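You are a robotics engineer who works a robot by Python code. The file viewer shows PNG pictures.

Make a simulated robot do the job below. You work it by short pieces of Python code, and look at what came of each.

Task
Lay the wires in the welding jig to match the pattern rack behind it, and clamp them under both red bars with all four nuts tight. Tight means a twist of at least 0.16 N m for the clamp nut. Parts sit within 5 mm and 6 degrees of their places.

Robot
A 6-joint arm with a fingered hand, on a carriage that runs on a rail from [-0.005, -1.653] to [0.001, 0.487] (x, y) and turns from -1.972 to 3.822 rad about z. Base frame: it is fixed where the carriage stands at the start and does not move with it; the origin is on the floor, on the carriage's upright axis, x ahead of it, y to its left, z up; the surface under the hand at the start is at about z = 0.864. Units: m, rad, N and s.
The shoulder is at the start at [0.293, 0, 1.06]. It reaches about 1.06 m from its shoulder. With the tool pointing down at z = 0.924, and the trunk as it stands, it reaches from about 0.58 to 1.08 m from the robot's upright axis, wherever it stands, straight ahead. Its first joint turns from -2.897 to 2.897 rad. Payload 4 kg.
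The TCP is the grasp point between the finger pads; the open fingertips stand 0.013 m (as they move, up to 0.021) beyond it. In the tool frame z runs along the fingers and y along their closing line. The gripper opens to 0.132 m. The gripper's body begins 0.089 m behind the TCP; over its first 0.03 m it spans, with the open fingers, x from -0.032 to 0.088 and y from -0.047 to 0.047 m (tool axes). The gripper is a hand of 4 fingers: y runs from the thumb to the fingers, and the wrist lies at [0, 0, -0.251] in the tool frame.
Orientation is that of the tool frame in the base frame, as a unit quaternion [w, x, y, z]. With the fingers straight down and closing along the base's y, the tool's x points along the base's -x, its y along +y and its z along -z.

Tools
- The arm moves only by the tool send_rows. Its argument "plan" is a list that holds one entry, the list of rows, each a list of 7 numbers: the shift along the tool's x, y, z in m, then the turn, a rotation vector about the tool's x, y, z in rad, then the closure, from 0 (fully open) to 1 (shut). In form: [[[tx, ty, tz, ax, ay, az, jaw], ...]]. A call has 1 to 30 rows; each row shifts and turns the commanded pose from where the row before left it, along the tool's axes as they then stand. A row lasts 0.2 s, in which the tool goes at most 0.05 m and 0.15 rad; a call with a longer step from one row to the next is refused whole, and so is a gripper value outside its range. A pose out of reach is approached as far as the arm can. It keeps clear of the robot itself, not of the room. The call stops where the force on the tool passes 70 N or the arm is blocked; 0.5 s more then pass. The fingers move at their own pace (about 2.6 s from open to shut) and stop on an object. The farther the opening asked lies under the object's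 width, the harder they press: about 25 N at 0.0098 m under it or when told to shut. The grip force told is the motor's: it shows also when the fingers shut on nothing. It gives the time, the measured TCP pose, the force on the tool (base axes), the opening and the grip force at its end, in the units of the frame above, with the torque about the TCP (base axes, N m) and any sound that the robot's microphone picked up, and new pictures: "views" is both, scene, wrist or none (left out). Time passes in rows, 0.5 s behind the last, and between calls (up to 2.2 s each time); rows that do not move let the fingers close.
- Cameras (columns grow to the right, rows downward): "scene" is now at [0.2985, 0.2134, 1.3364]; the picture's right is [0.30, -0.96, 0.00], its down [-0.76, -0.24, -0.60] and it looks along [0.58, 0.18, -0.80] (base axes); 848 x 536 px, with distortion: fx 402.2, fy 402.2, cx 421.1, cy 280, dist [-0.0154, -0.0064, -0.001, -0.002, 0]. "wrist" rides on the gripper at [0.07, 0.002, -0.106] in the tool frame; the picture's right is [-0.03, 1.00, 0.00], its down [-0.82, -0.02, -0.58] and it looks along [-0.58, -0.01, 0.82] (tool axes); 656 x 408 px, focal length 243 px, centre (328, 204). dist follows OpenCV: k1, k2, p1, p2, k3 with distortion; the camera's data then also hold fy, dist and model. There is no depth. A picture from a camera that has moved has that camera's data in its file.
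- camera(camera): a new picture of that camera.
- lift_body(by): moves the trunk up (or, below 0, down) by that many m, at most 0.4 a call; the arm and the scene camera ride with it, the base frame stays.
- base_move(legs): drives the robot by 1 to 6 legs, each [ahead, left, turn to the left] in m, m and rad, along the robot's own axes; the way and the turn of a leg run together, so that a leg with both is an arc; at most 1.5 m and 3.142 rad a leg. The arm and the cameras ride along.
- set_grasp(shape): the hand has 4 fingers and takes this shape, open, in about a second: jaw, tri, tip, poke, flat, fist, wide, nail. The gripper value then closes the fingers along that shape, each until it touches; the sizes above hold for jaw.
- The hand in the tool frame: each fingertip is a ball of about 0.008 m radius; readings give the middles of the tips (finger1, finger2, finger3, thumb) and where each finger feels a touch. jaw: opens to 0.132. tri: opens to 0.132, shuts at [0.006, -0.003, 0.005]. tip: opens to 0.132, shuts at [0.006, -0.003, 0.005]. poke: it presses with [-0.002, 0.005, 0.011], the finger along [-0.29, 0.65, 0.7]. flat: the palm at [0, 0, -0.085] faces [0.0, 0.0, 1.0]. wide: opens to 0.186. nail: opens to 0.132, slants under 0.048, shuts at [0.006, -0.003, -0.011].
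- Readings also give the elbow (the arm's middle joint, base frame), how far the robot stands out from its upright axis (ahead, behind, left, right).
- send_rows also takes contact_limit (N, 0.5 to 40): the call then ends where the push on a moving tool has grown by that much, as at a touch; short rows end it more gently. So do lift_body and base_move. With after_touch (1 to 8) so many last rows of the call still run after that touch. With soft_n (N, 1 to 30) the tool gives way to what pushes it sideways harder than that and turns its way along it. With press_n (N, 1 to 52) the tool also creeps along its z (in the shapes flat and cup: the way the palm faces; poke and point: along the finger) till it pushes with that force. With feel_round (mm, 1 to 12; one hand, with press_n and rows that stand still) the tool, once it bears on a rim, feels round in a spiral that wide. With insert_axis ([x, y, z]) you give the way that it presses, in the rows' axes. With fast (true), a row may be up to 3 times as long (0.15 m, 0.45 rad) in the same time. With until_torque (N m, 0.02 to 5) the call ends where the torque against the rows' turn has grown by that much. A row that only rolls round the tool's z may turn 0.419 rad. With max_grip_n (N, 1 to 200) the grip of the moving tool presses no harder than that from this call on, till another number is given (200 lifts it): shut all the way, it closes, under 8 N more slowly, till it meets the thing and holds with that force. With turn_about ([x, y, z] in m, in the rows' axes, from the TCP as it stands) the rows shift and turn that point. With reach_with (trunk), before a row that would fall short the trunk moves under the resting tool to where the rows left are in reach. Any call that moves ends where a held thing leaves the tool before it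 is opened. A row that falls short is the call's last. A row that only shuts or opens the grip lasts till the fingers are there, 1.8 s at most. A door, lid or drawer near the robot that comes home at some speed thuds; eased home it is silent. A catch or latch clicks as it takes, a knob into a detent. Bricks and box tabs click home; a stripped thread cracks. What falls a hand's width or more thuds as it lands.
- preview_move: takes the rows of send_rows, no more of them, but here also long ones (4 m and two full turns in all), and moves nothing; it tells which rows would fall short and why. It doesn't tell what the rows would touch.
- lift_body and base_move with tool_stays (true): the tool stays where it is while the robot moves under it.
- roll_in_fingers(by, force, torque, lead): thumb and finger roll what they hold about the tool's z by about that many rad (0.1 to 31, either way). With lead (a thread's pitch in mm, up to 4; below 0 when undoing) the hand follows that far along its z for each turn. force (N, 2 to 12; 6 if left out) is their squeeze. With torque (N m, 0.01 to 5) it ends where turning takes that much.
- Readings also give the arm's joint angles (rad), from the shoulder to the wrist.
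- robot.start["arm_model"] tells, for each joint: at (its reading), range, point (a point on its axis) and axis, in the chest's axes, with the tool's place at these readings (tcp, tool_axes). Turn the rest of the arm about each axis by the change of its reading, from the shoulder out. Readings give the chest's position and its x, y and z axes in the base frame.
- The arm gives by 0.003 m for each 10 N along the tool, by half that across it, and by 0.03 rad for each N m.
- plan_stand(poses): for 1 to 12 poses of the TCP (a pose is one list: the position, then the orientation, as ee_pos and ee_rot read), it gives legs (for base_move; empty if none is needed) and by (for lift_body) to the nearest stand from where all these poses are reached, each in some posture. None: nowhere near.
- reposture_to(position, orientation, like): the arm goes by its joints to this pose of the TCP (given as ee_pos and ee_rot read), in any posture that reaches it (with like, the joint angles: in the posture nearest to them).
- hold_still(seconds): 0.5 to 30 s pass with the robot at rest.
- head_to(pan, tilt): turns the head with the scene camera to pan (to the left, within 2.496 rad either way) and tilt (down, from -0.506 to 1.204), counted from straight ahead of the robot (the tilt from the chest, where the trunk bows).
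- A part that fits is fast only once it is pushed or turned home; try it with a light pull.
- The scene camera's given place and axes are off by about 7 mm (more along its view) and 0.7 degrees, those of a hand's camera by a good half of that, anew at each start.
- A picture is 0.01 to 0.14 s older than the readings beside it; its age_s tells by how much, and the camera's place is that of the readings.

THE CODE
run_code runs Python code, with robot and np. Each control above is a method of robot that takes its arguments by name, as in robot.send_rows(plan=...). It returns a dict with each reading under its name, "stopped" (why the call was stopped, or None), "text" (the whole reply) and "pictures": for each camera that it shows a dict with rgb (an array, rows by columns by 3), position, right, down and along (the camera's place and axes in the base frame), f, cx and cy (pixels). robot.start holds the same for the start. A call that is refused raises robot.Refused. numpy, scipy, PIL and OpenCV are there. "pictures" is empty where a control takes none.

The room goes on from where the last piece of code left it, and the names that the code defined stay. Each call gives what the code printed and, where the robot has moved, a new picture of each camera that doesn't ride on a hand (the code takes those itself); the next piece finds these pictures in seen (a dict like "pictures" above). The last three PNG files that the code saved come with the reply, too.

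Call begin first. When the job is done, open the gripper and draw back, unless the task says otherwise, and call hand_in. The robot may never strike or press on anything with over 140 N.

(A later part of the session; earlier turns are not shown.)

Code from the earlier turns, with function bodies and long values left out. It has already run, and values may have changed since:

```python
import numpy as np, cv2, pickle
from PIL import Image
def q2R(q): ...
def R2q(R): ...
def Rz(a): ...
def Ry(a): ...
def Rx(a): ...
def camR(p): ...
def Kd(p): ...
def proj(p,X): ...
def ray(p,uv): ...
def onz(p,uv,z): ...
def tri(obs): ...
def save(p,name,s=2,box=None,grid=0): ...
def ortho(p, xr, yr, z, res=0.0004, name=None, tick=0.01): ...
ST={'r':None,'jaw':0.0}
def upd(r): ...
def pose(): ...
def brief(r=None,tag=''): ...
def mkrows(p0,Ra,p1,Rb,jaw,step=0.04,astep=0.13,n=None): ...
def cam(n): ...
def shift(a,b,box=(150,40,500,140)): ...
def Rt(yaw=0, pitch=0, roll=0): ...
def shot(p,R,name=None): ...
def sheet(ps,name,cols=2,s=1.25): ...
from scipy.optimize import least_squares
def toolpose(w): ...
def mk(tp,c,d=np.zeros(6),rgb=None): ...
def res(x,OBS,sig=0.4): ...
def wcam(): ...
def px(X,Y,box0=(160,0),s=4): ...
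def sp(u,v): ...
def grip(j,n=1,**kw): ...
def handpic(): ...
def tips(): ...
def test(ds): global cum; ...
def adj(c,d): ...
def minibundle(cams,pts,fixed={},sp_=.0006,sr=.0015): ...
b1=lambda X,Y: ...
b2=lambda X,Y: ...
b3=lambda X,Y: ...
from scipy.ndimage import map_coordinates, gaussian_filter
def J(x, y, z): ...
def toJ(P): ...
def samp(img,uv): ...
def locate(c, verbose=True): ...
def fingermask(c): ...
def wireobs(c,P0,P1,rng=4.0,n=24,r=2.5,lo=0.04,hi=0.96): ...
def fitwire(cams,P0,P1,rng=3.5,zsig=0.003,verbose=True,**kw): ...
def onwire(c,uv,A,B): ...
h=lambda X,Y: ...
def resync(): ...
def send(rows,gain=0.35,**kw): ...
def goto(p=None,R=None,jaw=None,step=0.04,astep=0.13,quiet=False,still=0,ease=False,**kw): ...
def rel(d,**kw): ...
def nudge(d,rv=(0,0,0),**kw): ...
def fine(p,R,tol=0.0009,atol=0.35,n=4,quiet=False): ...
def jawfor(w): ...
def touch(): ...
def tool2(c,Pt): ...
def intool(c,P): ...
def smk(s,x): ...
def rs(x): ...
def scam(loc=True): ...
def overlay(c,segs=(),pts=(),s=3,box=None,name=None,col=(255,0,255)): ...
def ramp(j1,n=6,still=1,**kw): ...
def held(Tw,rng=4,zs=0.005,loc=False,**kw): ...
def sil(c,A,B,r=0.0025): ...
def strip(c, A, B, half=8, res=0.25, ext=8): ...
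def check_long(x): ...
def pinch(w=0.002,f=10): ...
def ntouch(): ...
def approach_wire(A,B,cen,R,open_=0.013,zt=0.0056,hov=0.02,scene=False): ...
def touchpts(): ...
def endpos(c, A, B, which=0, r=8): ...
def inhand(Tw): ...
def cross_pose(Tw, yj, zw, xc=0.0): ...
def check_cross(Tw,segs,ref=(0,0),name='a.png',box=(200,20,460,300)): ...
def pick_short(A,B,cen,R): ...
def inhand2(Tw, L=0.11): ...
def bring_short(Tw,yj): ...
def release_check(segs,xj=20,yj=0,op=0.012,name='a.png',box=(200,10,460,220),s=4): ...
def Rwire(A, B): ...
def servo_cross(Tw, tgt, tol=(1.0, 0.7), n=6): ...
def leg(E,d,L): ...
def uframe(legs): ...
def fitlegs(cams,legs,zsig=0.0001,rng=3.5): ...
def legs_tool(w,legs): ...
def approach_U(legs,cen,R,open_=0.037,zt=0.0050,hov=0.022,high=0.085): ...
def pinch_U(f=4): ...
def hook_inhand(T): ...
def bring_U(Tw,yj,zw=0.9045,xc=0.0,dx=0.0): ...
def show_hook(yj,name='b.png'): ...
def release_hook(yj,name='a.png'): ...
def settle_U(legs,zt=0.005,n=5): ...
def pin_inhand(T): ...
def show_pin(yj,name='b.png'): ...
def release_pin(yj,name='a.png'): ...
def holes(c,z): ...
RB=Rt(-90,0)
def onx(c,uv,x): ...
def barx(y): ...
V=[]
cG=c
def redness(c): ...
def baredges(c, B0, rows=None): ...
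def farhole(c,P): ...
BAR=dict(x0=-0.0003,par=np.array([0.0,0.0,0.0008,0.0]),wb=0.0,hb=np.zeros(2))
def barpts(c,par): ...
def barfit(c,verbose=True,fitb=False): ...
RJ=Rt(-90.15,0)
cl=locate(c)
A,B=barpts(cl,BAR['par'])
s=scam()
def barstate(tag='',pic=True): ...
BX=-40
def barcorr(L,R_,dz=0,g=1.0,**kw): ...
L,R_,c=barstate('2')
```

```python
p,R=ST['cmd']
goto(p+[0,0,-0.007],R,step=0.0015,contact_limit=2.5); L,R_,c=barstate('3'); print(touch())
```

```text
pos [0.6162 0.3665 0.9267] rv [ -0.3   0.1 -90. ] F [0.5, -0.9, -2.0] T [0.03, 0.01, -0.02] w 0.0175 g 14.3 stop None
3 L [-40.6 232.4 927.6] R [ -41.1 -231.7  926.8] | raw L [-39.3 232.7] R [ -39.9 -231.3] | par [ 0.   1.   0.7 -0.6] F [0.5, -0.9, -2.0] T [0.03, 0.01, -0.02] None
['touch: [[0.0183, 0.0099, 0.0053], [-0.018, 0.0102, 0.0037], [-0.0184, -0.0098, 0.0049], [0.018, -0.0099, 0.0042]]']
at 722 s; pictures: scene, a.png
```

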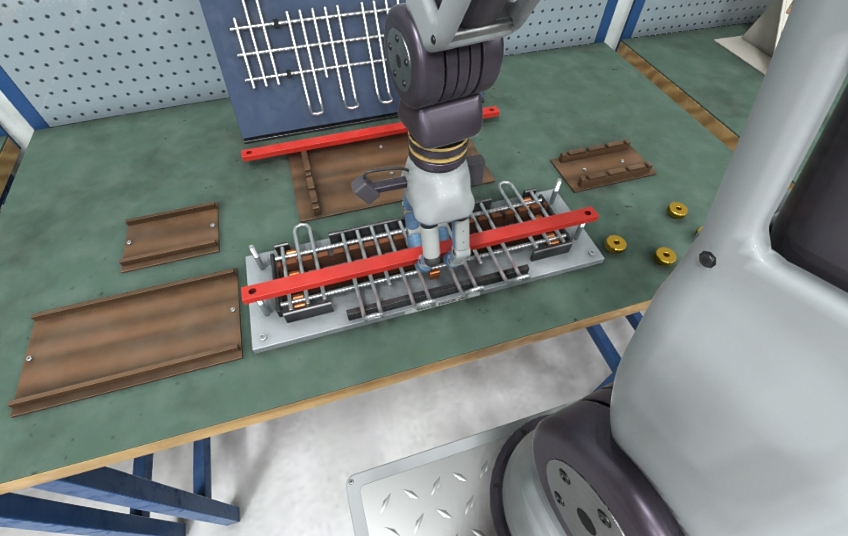

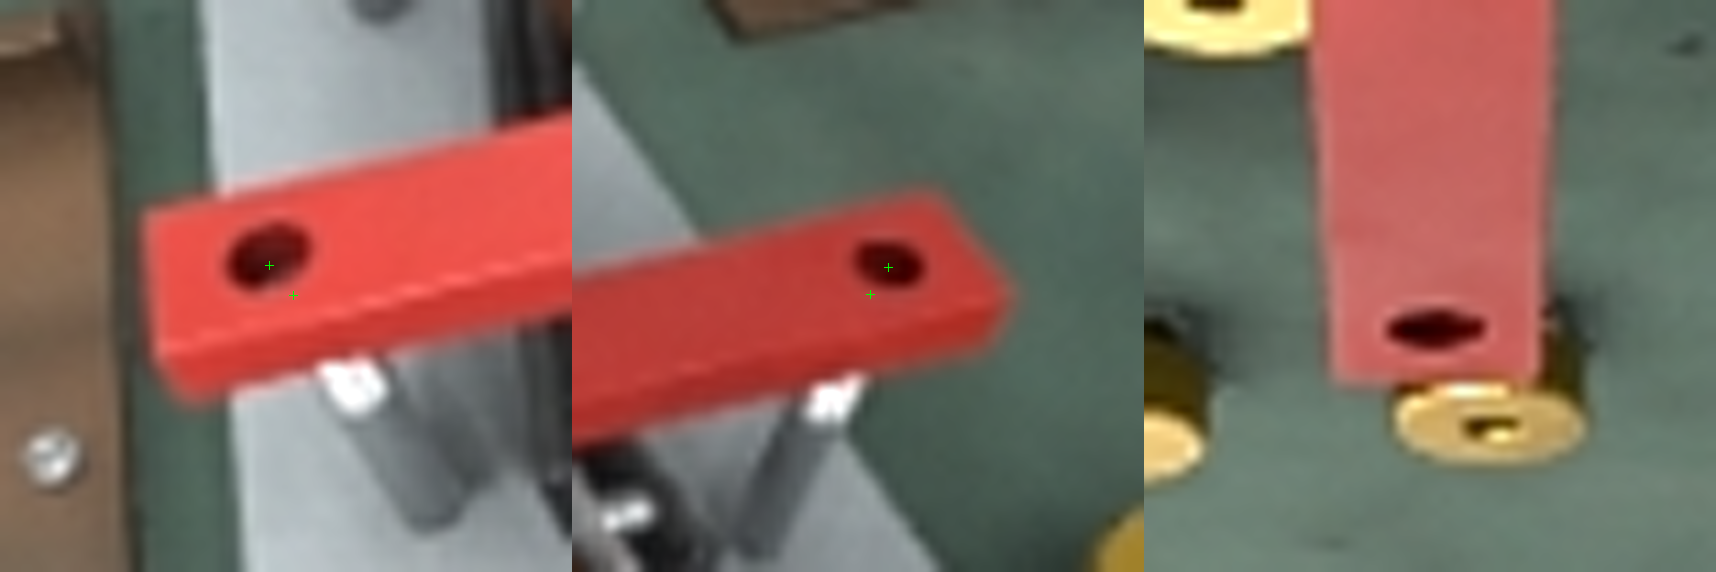

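```python
p,R=ST['cmd']
goto(p+[0.0003,0,-0.008],R,step=0.0015,contact_limit=2.5); L,R_,c=barstate('4',False)
if ST['r']['stopped'] is None:
    p,R=ST['cmd']
    goto(p+[0,0,0.9115-pose()[0][2]],R,step=0.0015,contact_limit=2.5)
L,R_,c=barstate('5'); print(touch()); save(c,'w.png',2)
```

```text
pos [0.6164 0.365  0.919 ] rv [ -0.3   0.3 -90. ] F [0.7, -0.2, -2.7] T [0.0, -0.04, 0.0] w 0.0181 g 14.1 stop None
4 L [-39.1 232.  916.5] R [ -39.8 -232.   923. ] | raw L [-37.9 231.7] R [ -39.2 -232.3] | par [ 0.2  1.3 -0.   3.2] F [0.7, -0.2, -2.7] T [0.0, -0.04, 0.0] None
 pos [0.6164 0.3664 0.9111] rv [ -0.3   0.3 -90. ] F [0.0, -0.2, -2.6] T [0.03, 0.03, 0.02] w 0.0181 g 14.1 stop None
5 L [-39.  232.  913.1] R [ -40.  -232.   910.4] | raw L [-38.  232.6] R [ -39.4 -231.4] | par [ 0.2  1.3  0.5 -1.4] F [0.0, -0.2, -2.6] T [0.03, 0.03, 0.02] None
['touch: [[0.018, 0.0097, 0.005], [-0.0177, 0.0096, 0.004], [-0.018, -0.0095, 0.0047], [0.0184, -0.0104, 0.0046]]']
at 725 s; pictures: scene, a.png, w.png
```

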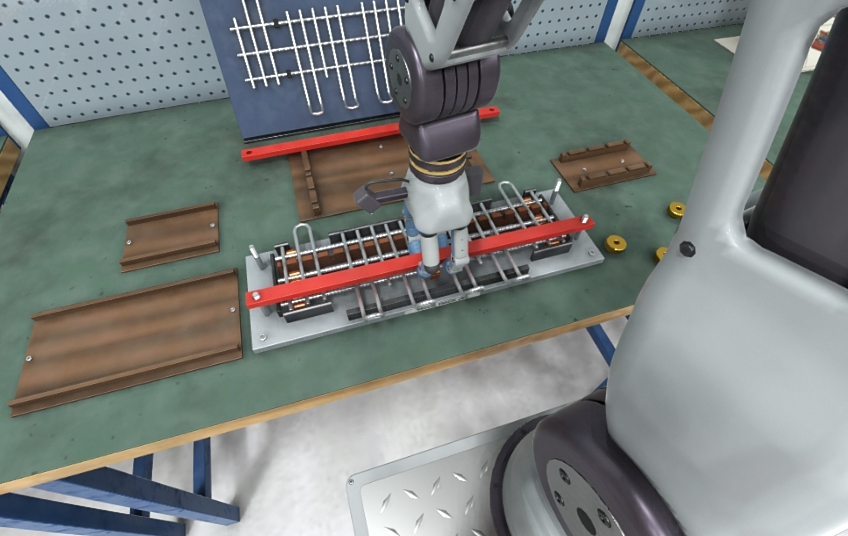

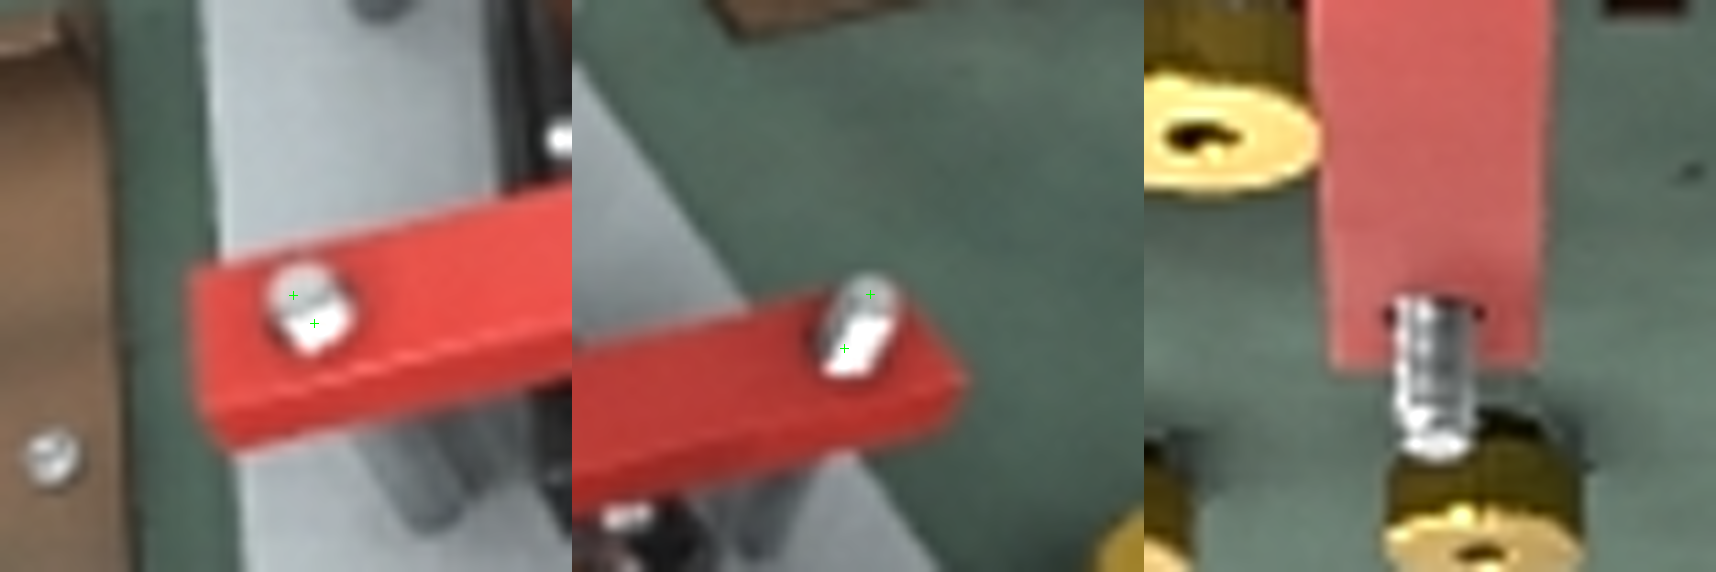

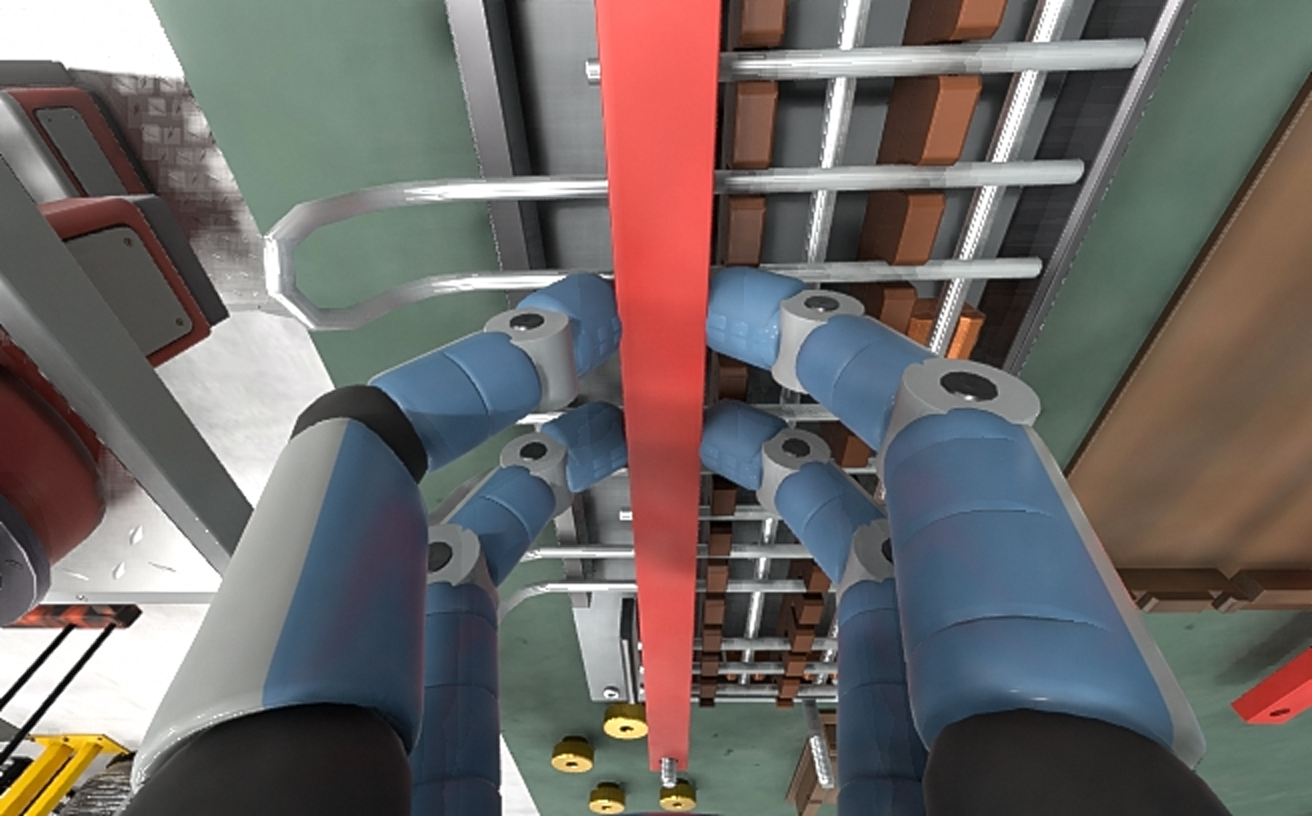

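```python
for g in (4,2,1):
    r=grip(1.0,3,max_grip_n=g); brief(); print(tips(),r.get('mean force'),[l for l in r['text'].split('\n') if 'sound' in l or 'touch' in l])
    if r['stopped']: break
r=grip(jawfor(0.026),2); brief(); print([l for l in r['text'].split('\n') if 'sound' in l or 'touch' in l])
p,R=ST['cmd']; goto(p+[0,0,0.04],R,step=0.008)
c=wcam(); save(c,'w.png',2); s=scam(); save(s,'s.png',4,box=(220,160,630,360))
```

```text
pos [0.6164 0.3664 0.9112] rv [ -0.1   0.3 -90. ] F [-0.2, 0.1, -2.0] T [-0.02, -0.02, -0.01] w 0.0175 g 4.5 stop None
gapA 16.4 gapB 16.0 midA 0.2 midB 0.4 z [6.2 5.7 4.5 4. ] [-0.03, 0.02, -2.46] ['touch: [[0.0178, 0.0099, 0.0045], [-0.018, 0.0099, 0.0057], [-0.018, -0.0099, 0.0052], [0.0183, -0.0097, 0.0052]]']
 pos [0.6164 0.3664 0.9112] rv [ -0.1   0.3 -90. ] F [-0.5, -1.1, -1.7] T [0.0, -0.01, 0.02] w 0.018 g 1.7 stop None
gapA 17.5 gapB 17.6 midA 1.1 midB 0.1 z [6.1 4.7 5.  5.6] [-0.11, 0.07, -2.67] ['touch: [[0.0182, 0.0102, 0.0064], [-0.0185, 0.0099, 0.0054], [-0.0172, -0.0107, 0.0045], [0.0185, -0.0098, 0.0048]]']
 pos [0.6167 0.3651 0.9133] rv [ -0.1   0.3 -90. ] F [0.4, 0.0, 1.7] T [0.02, -0.01, -0.04] w 0.0174 g 1.4 stop None
gapA 14.8 gapB 14.0 midA -0.3 midB 0.0 z [5.1 3.4 4.8 5.6] [0.13, -0.06, -1.11] ['touch: [[0.0175, 0.0089, 0.0099], -, [-0.0182, -0.0116, 0.0099], [0.0178, -0.0112, 0.0095]]']
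 pos [0.6167 0.3662 0.9124] rv [ -0.1   0.3 -90. ] F [-0.8, -0.7, 0.7] T [0.01, 0.03, -0.04] w 0.0271 g 0.0 stop None
[]
 pos [0.6169 0.364  0.9533] rv [ -0.1   0.3 -90. ] F [-1.1, 0.0, 0.4] T [0.0, 0.01, 0.01] w 0.0266 g 0.0 stop None
at 731 s; pictures: scene, w.png, s.png
```

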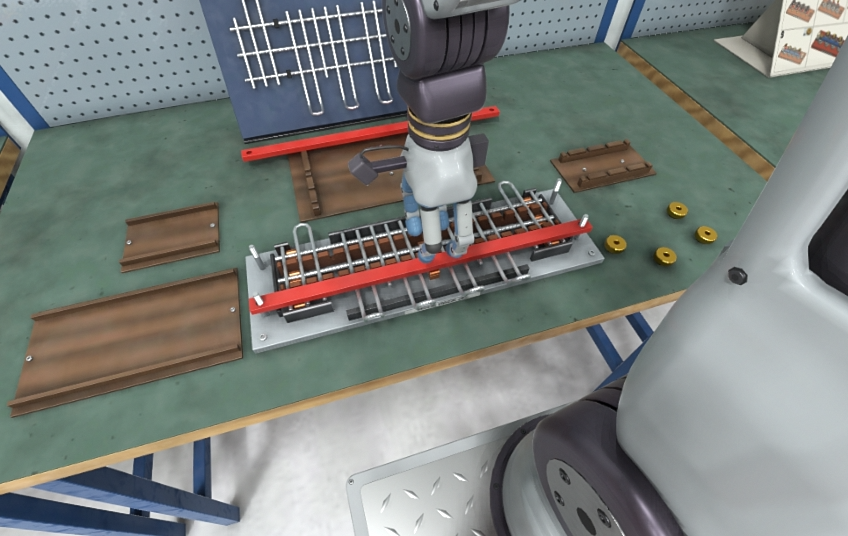

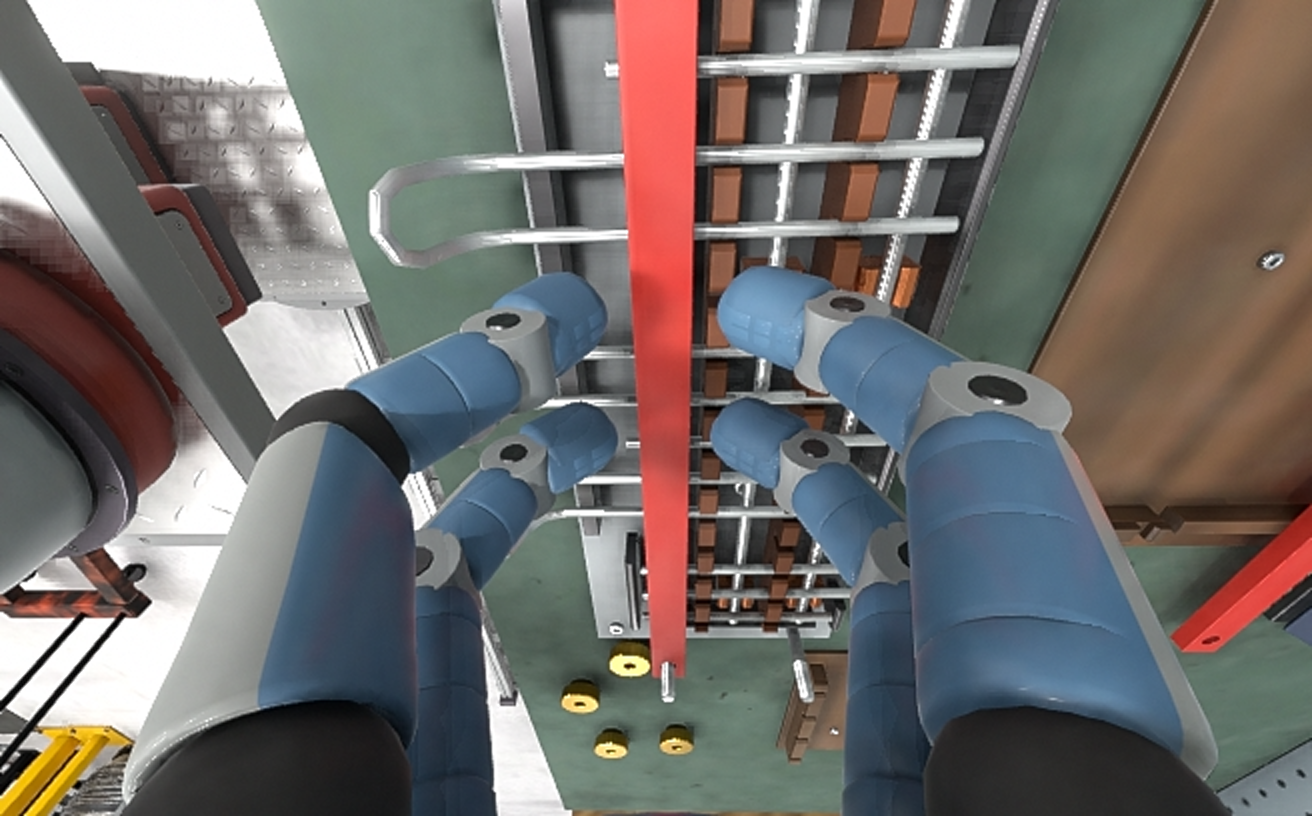

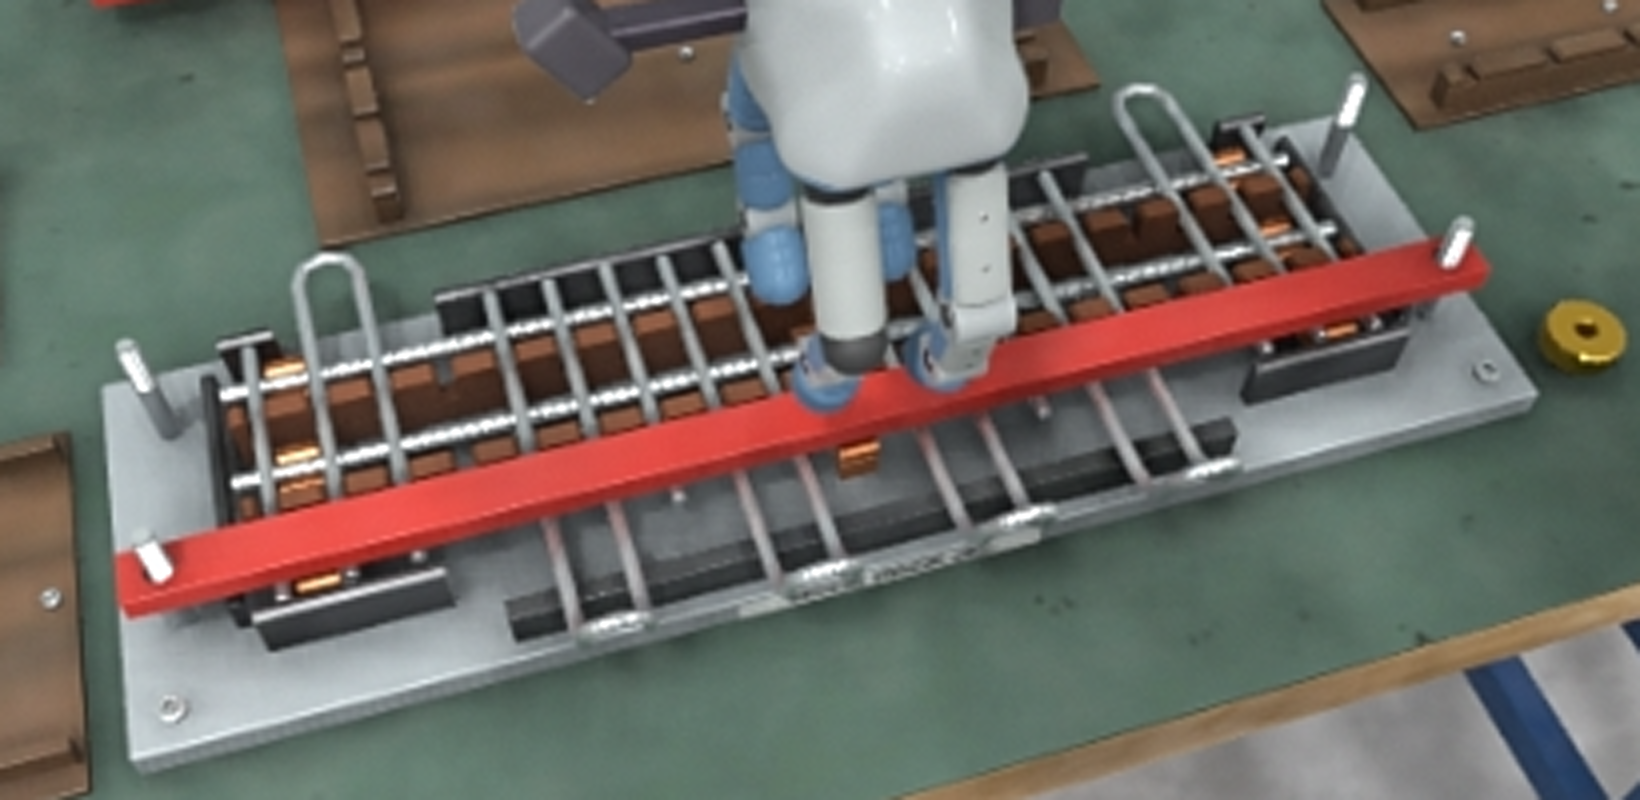

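```python
goto(J(-40,0,0.99),RJ,quiet=True)
goto([0.84,0.365,0.99],RB,jaw=0.0,quiet=True)
goto([0.84,0.365,0.93],RB,still=1); ca=wcam()
goto([0.87,0.365,0.96],RB,still=1); cb=wcam()
sheet([ca,cb,cG,V[0]],'a.png',cols=2,s=1.25)
```

```text
pos [0.8421 0.3639 0.9317] rv [  0.3   0.3 -90. ] F [-0.5, -0.5, 0.4] T [0.03, 0.01, 0.05] w 0.1321 g 0.2 stop None
 pos [0.8691 0.3658 0.9609] rv [ -0.1   0.1 -90. ] F [-1.1, -0.3, -0.9] T [0.02, 0.0, -0.03] w 0.1321 g 0.1 stop None
at 736 s; pictures: scene, a.png
```

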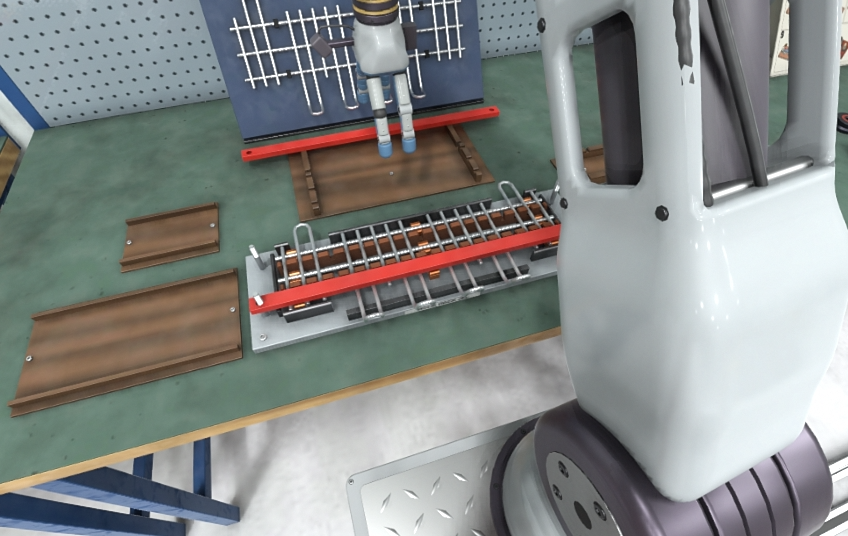

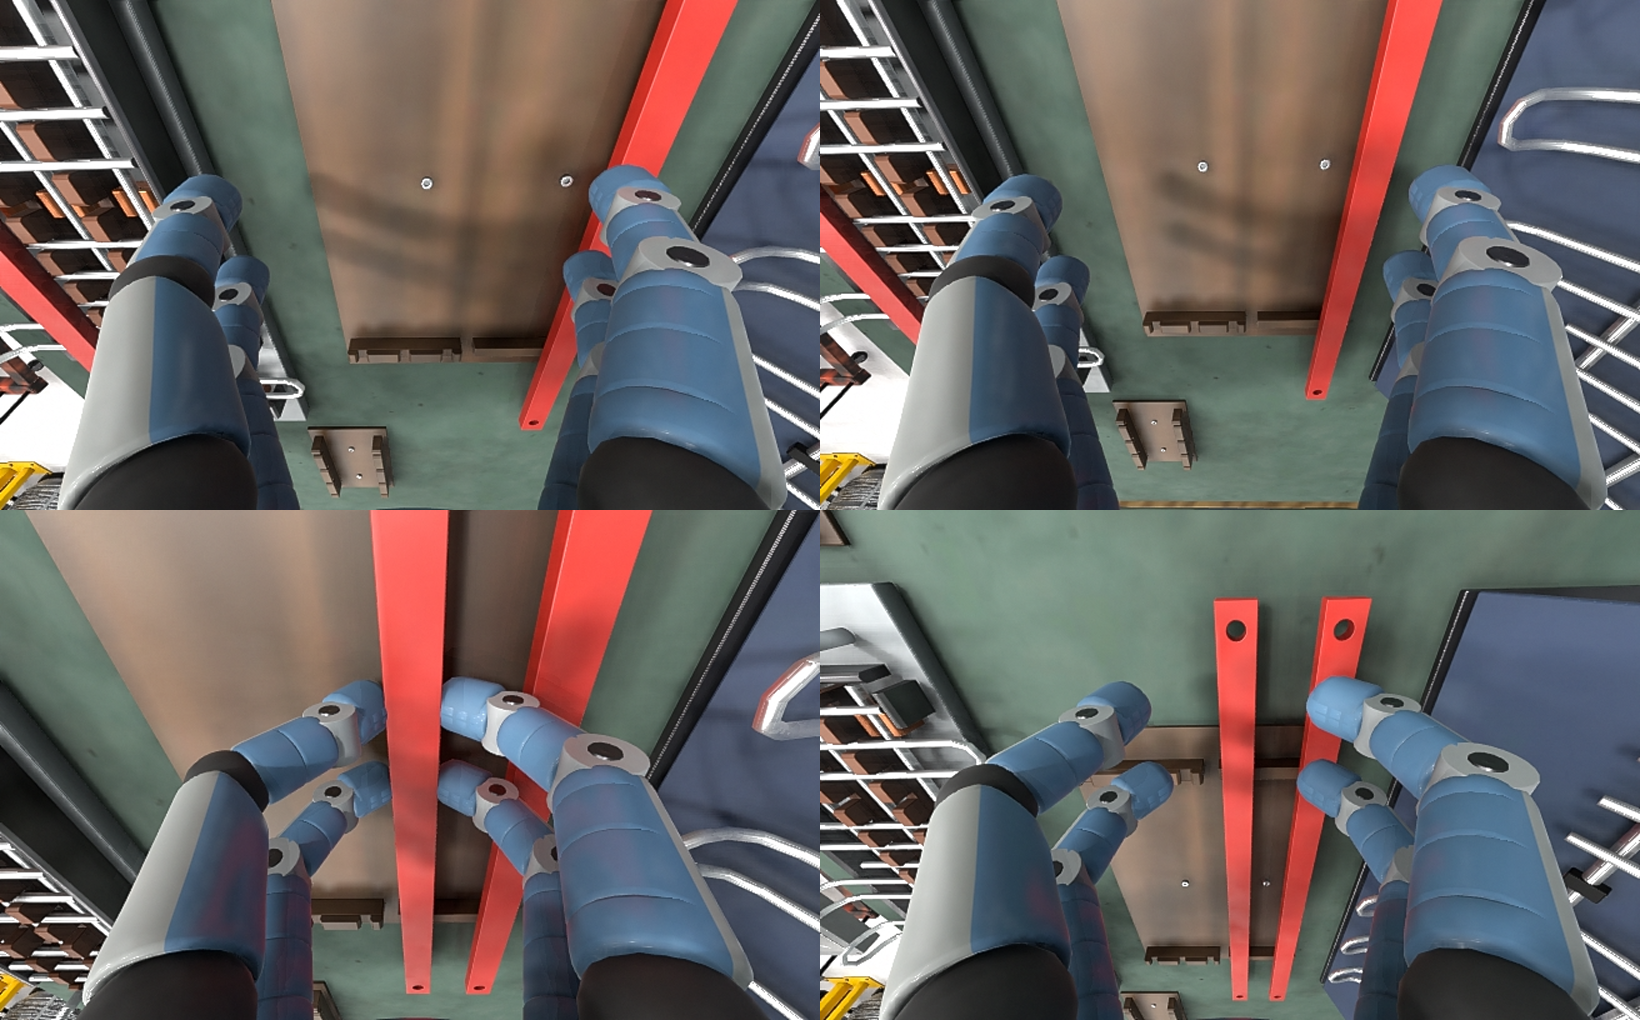

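```python
q=lambda u,v:np.array([u,v])/1.25
print(tri([(ca,q(807,150)),(cb,q(1507-820,125)),(cG,q(770,705-510)),(V[2],q(675,655-510))]))
print(onz(ca,q(745,140),0.861),onz(cb,q(1490-820,95),0.861),onz(cG,q(715,640-510),0.861))
print(onz(ca,q(765,140),0.868),onz(cb,q(1505-820,95),0.868),onz(cG,q(738,640-510),0.868))
```

```text
(array([0.9976, 0.3941, 0.9081]), [[5.3, -6.4], [-0.1, 4.2], [-1.3, -0.1], [-3.1, 1.5]])
[[1.0198 0.3825 0.861 ]] [[1.018  0.4022 0.861 ]] [[1.0182 0.3993 0.861 ]]
[[1.0227 0.3842 0.868 ]] [[1.0211 0.403  0.868 ]] [[1.02   0.4008 0.868 ]]
at 736 s; pictures: none, as the robot has not moved
```

```python
goto([0.898,0.364,0.94],RB,quiet=True,ease=True)
fine(np.array([0.898,0.364,0.935]),RB)
goto([0.898,0.364,0.8900],RB,step=0.004,contact_limit=3); print(touch())
c=wcam(); save(c,'a.png',2)
if ST['r']['stopped'] is None:
    goto([0.858,0.364,0.8895],RB,step=0.004,contact_limit=8); print(touch())
c=wcam(); save(c,'b.png',2); print(holes(c,0.8847))
```

```text
fine3 pos [0.8981 0.3636 0.9347] rv [ -0.1   0.1 -90. ] F [-0.1, -0.2, 0.9] T [-0.02, 0.0, -0.01] w 0.1321 g 0.0 stop None
 pos [0.8988 0.3632 0.8894] rv [ -0.1   0.1 -90. ] F [0.6, 0.5, -0.1] T [0.0, 0.02, 0.01] w 0.1321 g 0.0 stop None
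[]
 pos [0.8571 0.364  0.8904] rv [ -0.1  -0.  -90. ] F [2.0, -0.5, 1.2] T [0.0, -0.02, 0.02] w 0.132 g 0.0 stop None
['touch: [[0.0179, 0.0658, 0.0035], [-0.0174, 0.0664, 0.004], -, -]']
[(array([0.9137, 0.1338, 0.8847]), array([ 7.6, 12.8]), array([388.5, 375.4])), (array([0.9136, 0.3054, 0.8847]), array([5.1, 8.7]), array([419.8, 265.9]))]
at 744 s; pictures: scene, a.png, b.png
```

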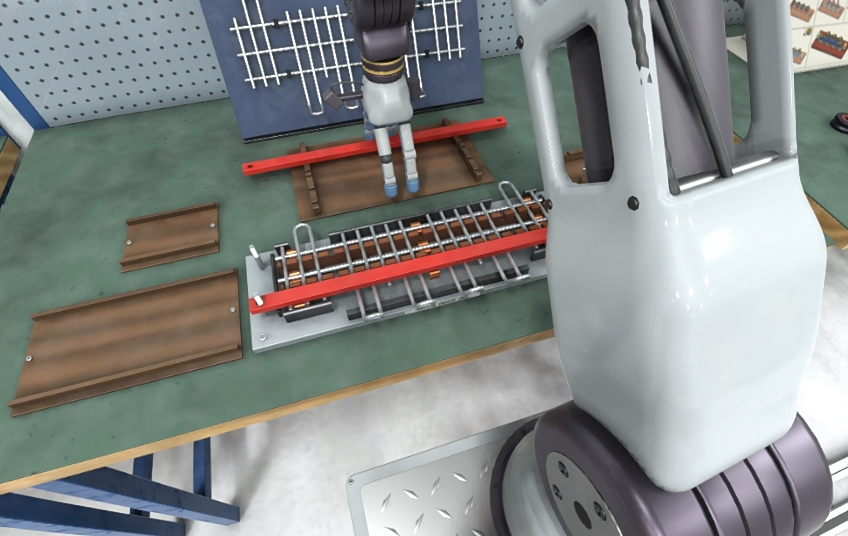

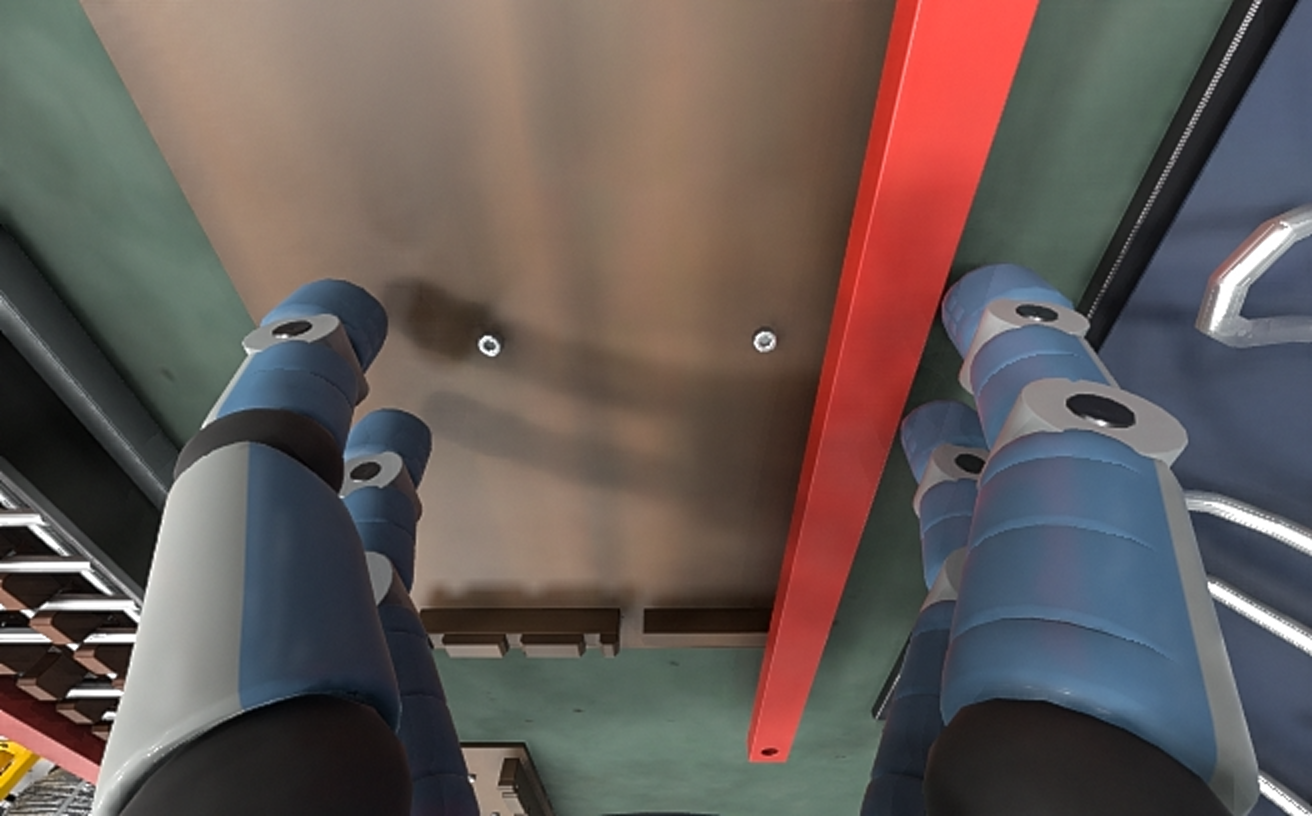

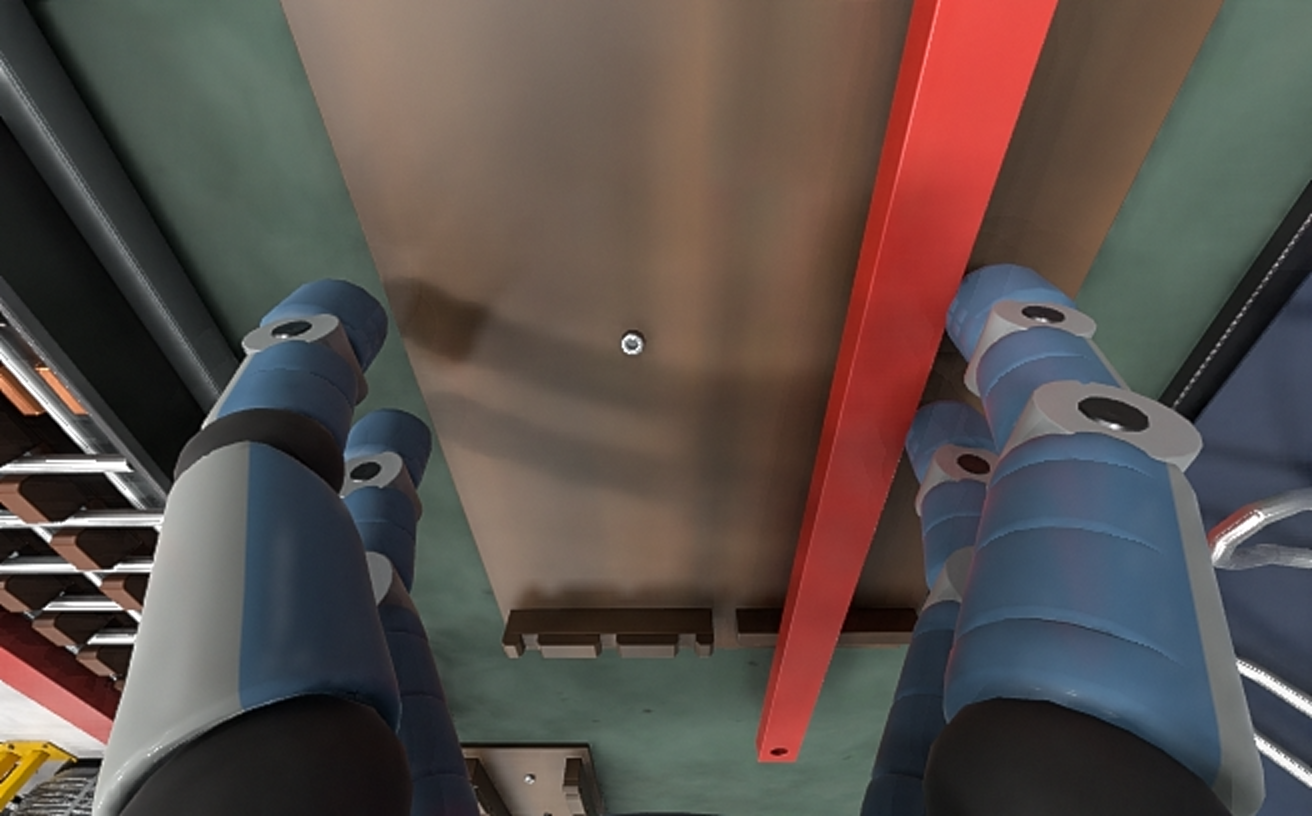

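```python
goto([0.860,0.364,0.895],RB,quiet=True)
goto([0.860,0.364,0.935],RB,quiet=True)
goto([0.905,0.56,0.94],RB,still=1,jaw=jawfor(0.06),quiet=True); c=wcam(); H1=holes(c,0.8847); print(H1)
goto([0.905,0.10,0.94],RB,still=1,quiet=True); c=wcam(); H2=holes(c,0.8847); print(H2)
hl=[x[0] for x in H1 if x[0][1]>0.55][0]; hr=[x[0] for x in H2 if x[0][1]<0.2][0]
mid=(hl+hr)/2; yaw=-np.degrees(np.arctan2(hl[0]-hr[0],hl[1]-hr[1])); print(mid,yaw,np.linalg.norm(hl-hr))
RB2=Rt(-90+yaw,0)
goto([mid[0],mid[1],0.93],RB2,jaw=jawfor(0.028),quiet=True)
goto([mid[0],mid[1],0.903],RB2,quiet=True,ease=True)
fine(np.array([mid[0],mid[1],0.902]),RB2)
goto([mid[0],mid[1],0.8855],RB2,step=0.003,contact_limit=3); print(touch())
fine(np.array([mid[0],mid[1],0.8857]),RB2); print(touch(),tips())
c=wcam(); save(c,'a.png',2)
```

```text
[(array([0.9138, 0.5974, 0.8847]), array([10. ,  9.9]), array([345.6,  91.7]))]
[(array([0.9149, 0.1328, 0.8847]), array([ 9.5, 10. ]), array([345., 100.]))]
[0.9143 0.3651 0.8847] 0.13565484222663513 0.46460130219361206
fine3 pos [0.9142 0.3654 0.9017] rv [  0.1   0.1 -90. ] F [-0.5, -0.6, -0.5] T [0.02, 0.01, 0.0] w 0.0284 g 0.1 stop None
 pos [0.9142 0.3651 0.8847] rv [  0.1   0.1 -90. ] F [-0.3, 0.3, -0.3] T [0.0, -0.01, -0.03] w 0.0284 g 0.1 stop None
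[]
fine3 pos [0.9134 0.3654 0.8851] rv [ -0.    0.1 -90. ] F [-0.2, -0.7, 0.2] T [0.0, -0.01, 0.0] w 0.0284 g 0.0 stop None
[] gapA 27.5 gapB 28.7 midA 0.0 midB -0.0 z [4.1 5.4 5.2 4.9]
at 758 s; pictures: scene, a.png
```

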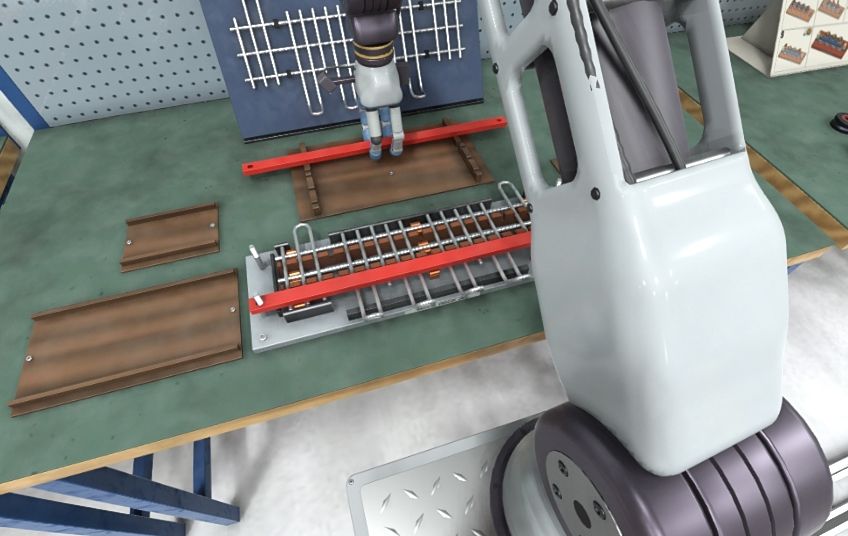

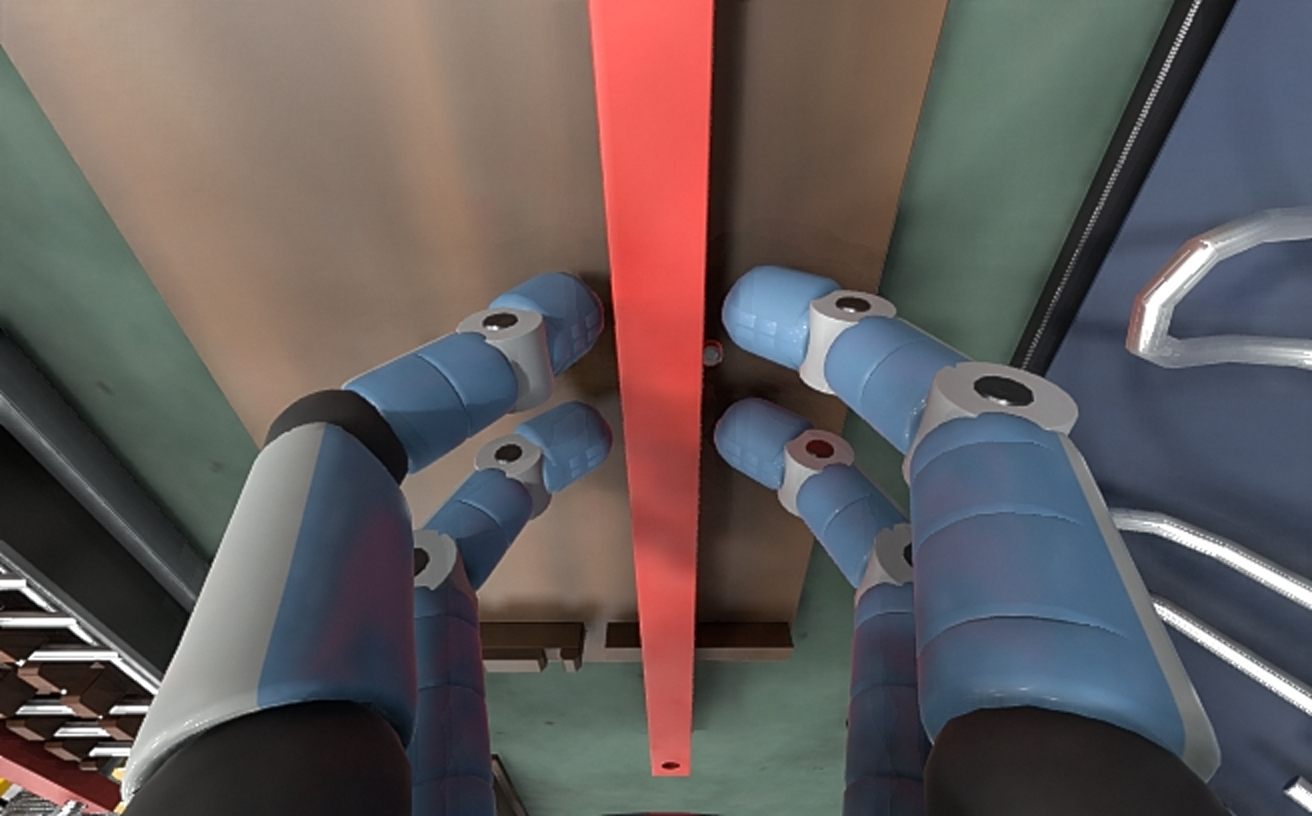

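```python
grip(1.0,2,max_grip_n=6); brief(); print(touch(),tips())
grip(1.0,3,max_grip_n=14); brief(); print(touch(),tips())
c=wcam(); BAR['x0']=float(mid[1]-(c['tp'][0][1]+pose()[0][1])/2); BAR['par']=np.array([0,0,0.0005,0]); print(BAR['x0']); A,B,E,hq=barfit(c); print(A,B)
assert ntouch()==4
goto([mid[0],mid[1],0.893],RB2,step=0.002,quiet=True)
goto([mid[0],mid[1],0.908],RB2,step=0.005,still=3); print(touch(),ST['r'].get('mean force'))
c=wcam(); A,B,E,hq=barfit(c)
goto([mid[0]-0.01,mid[1],0.965],RB2,step=0.015,quiet=True)
BX=40
goto(J(40,0,0.965),RJ,step=0.02,quiet=True,ease=True)
goto(J(40,0,0.942),RJ,step=0.008,still=2,ease=True); print(touch())
L,R_,c=barstate('0',False)
barcorr(L,R_,dz=-4); L,R_,c=barstate('1',False)
barcorr(L,R_,dz=933.3-min(L[2],R_[2]),g=0.7); L,R_,c=barstate('2'); save(c,'w.png',2)
```

```text
pos [0.9136 0.3654 0.885 ] rv [ -0.5  -0.1 -89.8] F [1.2, 0.6, -1.3] T [0.03, 0.01, 0.04] w 0.0161 g 5.7 stop None
['touch: [[0.0182, 0.0092, 0.005], [-0.0185, 0.0094, 0.0052], [-0.0169, -0.0112, 0.0047], [0.0185, -0.0111, 0.0044]]'] gapA 15.0 gapB 15.4 midA -0.9 midB -1.1 z [4.9 5.3 5.5 5.3]
 pos [0.9157 0.3645 0.8868] rv [ -0.4  -0.3 -90. ] F [0.1, 0.2, 0.4] T [0.01, -0.01, -0.01] w 0.0161 g 14.0 stop None
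['touch: [[0.0174, 0.0095, 0.0055], [-0.0184, 0.0096, 0.0052], [-0.018, -0.0105, 0.0041], [0.0176, -0.0107, 0.0049]]'] gapA 13.9 gapB 13.8 midA -0.3 midB -0.3 z [4.9 5.3 4.3 5.2]
0.0003975294158183318
bar in tool y0,ys,z0,zs [-0.1   0.63  0.01 -0.36] n 60 rms 0.12 hole px [333.78 382.25]
[0.9162 0.5973 0.8847] [0.9152 0.1333 0.8868]
 pos [0.915  0.3641 0.9082] rv [  0.1   0.1 -89.5] F [-0.3, 0.4, -3.1] T [0.01, 0.02, 0.01] w 0.0161 g 14.0 stop None
['touch: [[0.0182, 0.0109, 0.0047], [-0.0177, 0.0097, 0.0055], [-0.0176, -0.0105, 0.0051], [0.0177, -0.0096, 0.0053]]'] [0.3, -0.03, -2.46]
bar in tool y0,ys,z0,zs [-0.1   0.69  0.24 -0.25] n 60 rms 0.09 hole px [333.71 382.12]
 pos [0.6959 0.3646 0.941 ] rv [  0.1  -0.  -90. ] F [0.1, 0.3, -3.5] T [-0.02, 0.01, -0.01] w 0.0157 g 13.9 stop None
['touch: [[0.0181, 0.0102, 0.005], [-0.0175, 0.0105, 0.005], [-0.0181, -0.0103, 0.0044], [0.0182, -0.0099, 0.0046]]']
0 L [ 42.3 231.8 942.5] R [  38.  -232.2  939.7] | raw L [ 42.6 231.7] R [  38.  -232.3] | par [-0.1  2.9  0.4 -1.2] F [-0.18, -0.34, -2.51] T [-0.02, 0.01, -0.01] None
1 L [ 41.8 232.1 938.6] R [  37.3 -231.9  935.5] | raw L [ 42.5 232. ] R [  37.8 -232. ] | par [-0.1  2.9  0.5 -1.2] F [0.0, -0.4, -2.4] T [0.02, 0.0, 0.03] None
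2 L [ 39.9 231.9 934.4] R [  39.2 -232.1  935.5] | raw L [ 40.1 232.2] R [  39.2 -231.9] | par [-0.   3.   0.5 -1.1] F [0.4, 0.5, -2.3] T [0.03, 0.02, -0.01] None
at 772 s; pictures: scene, a.png, w.png
```

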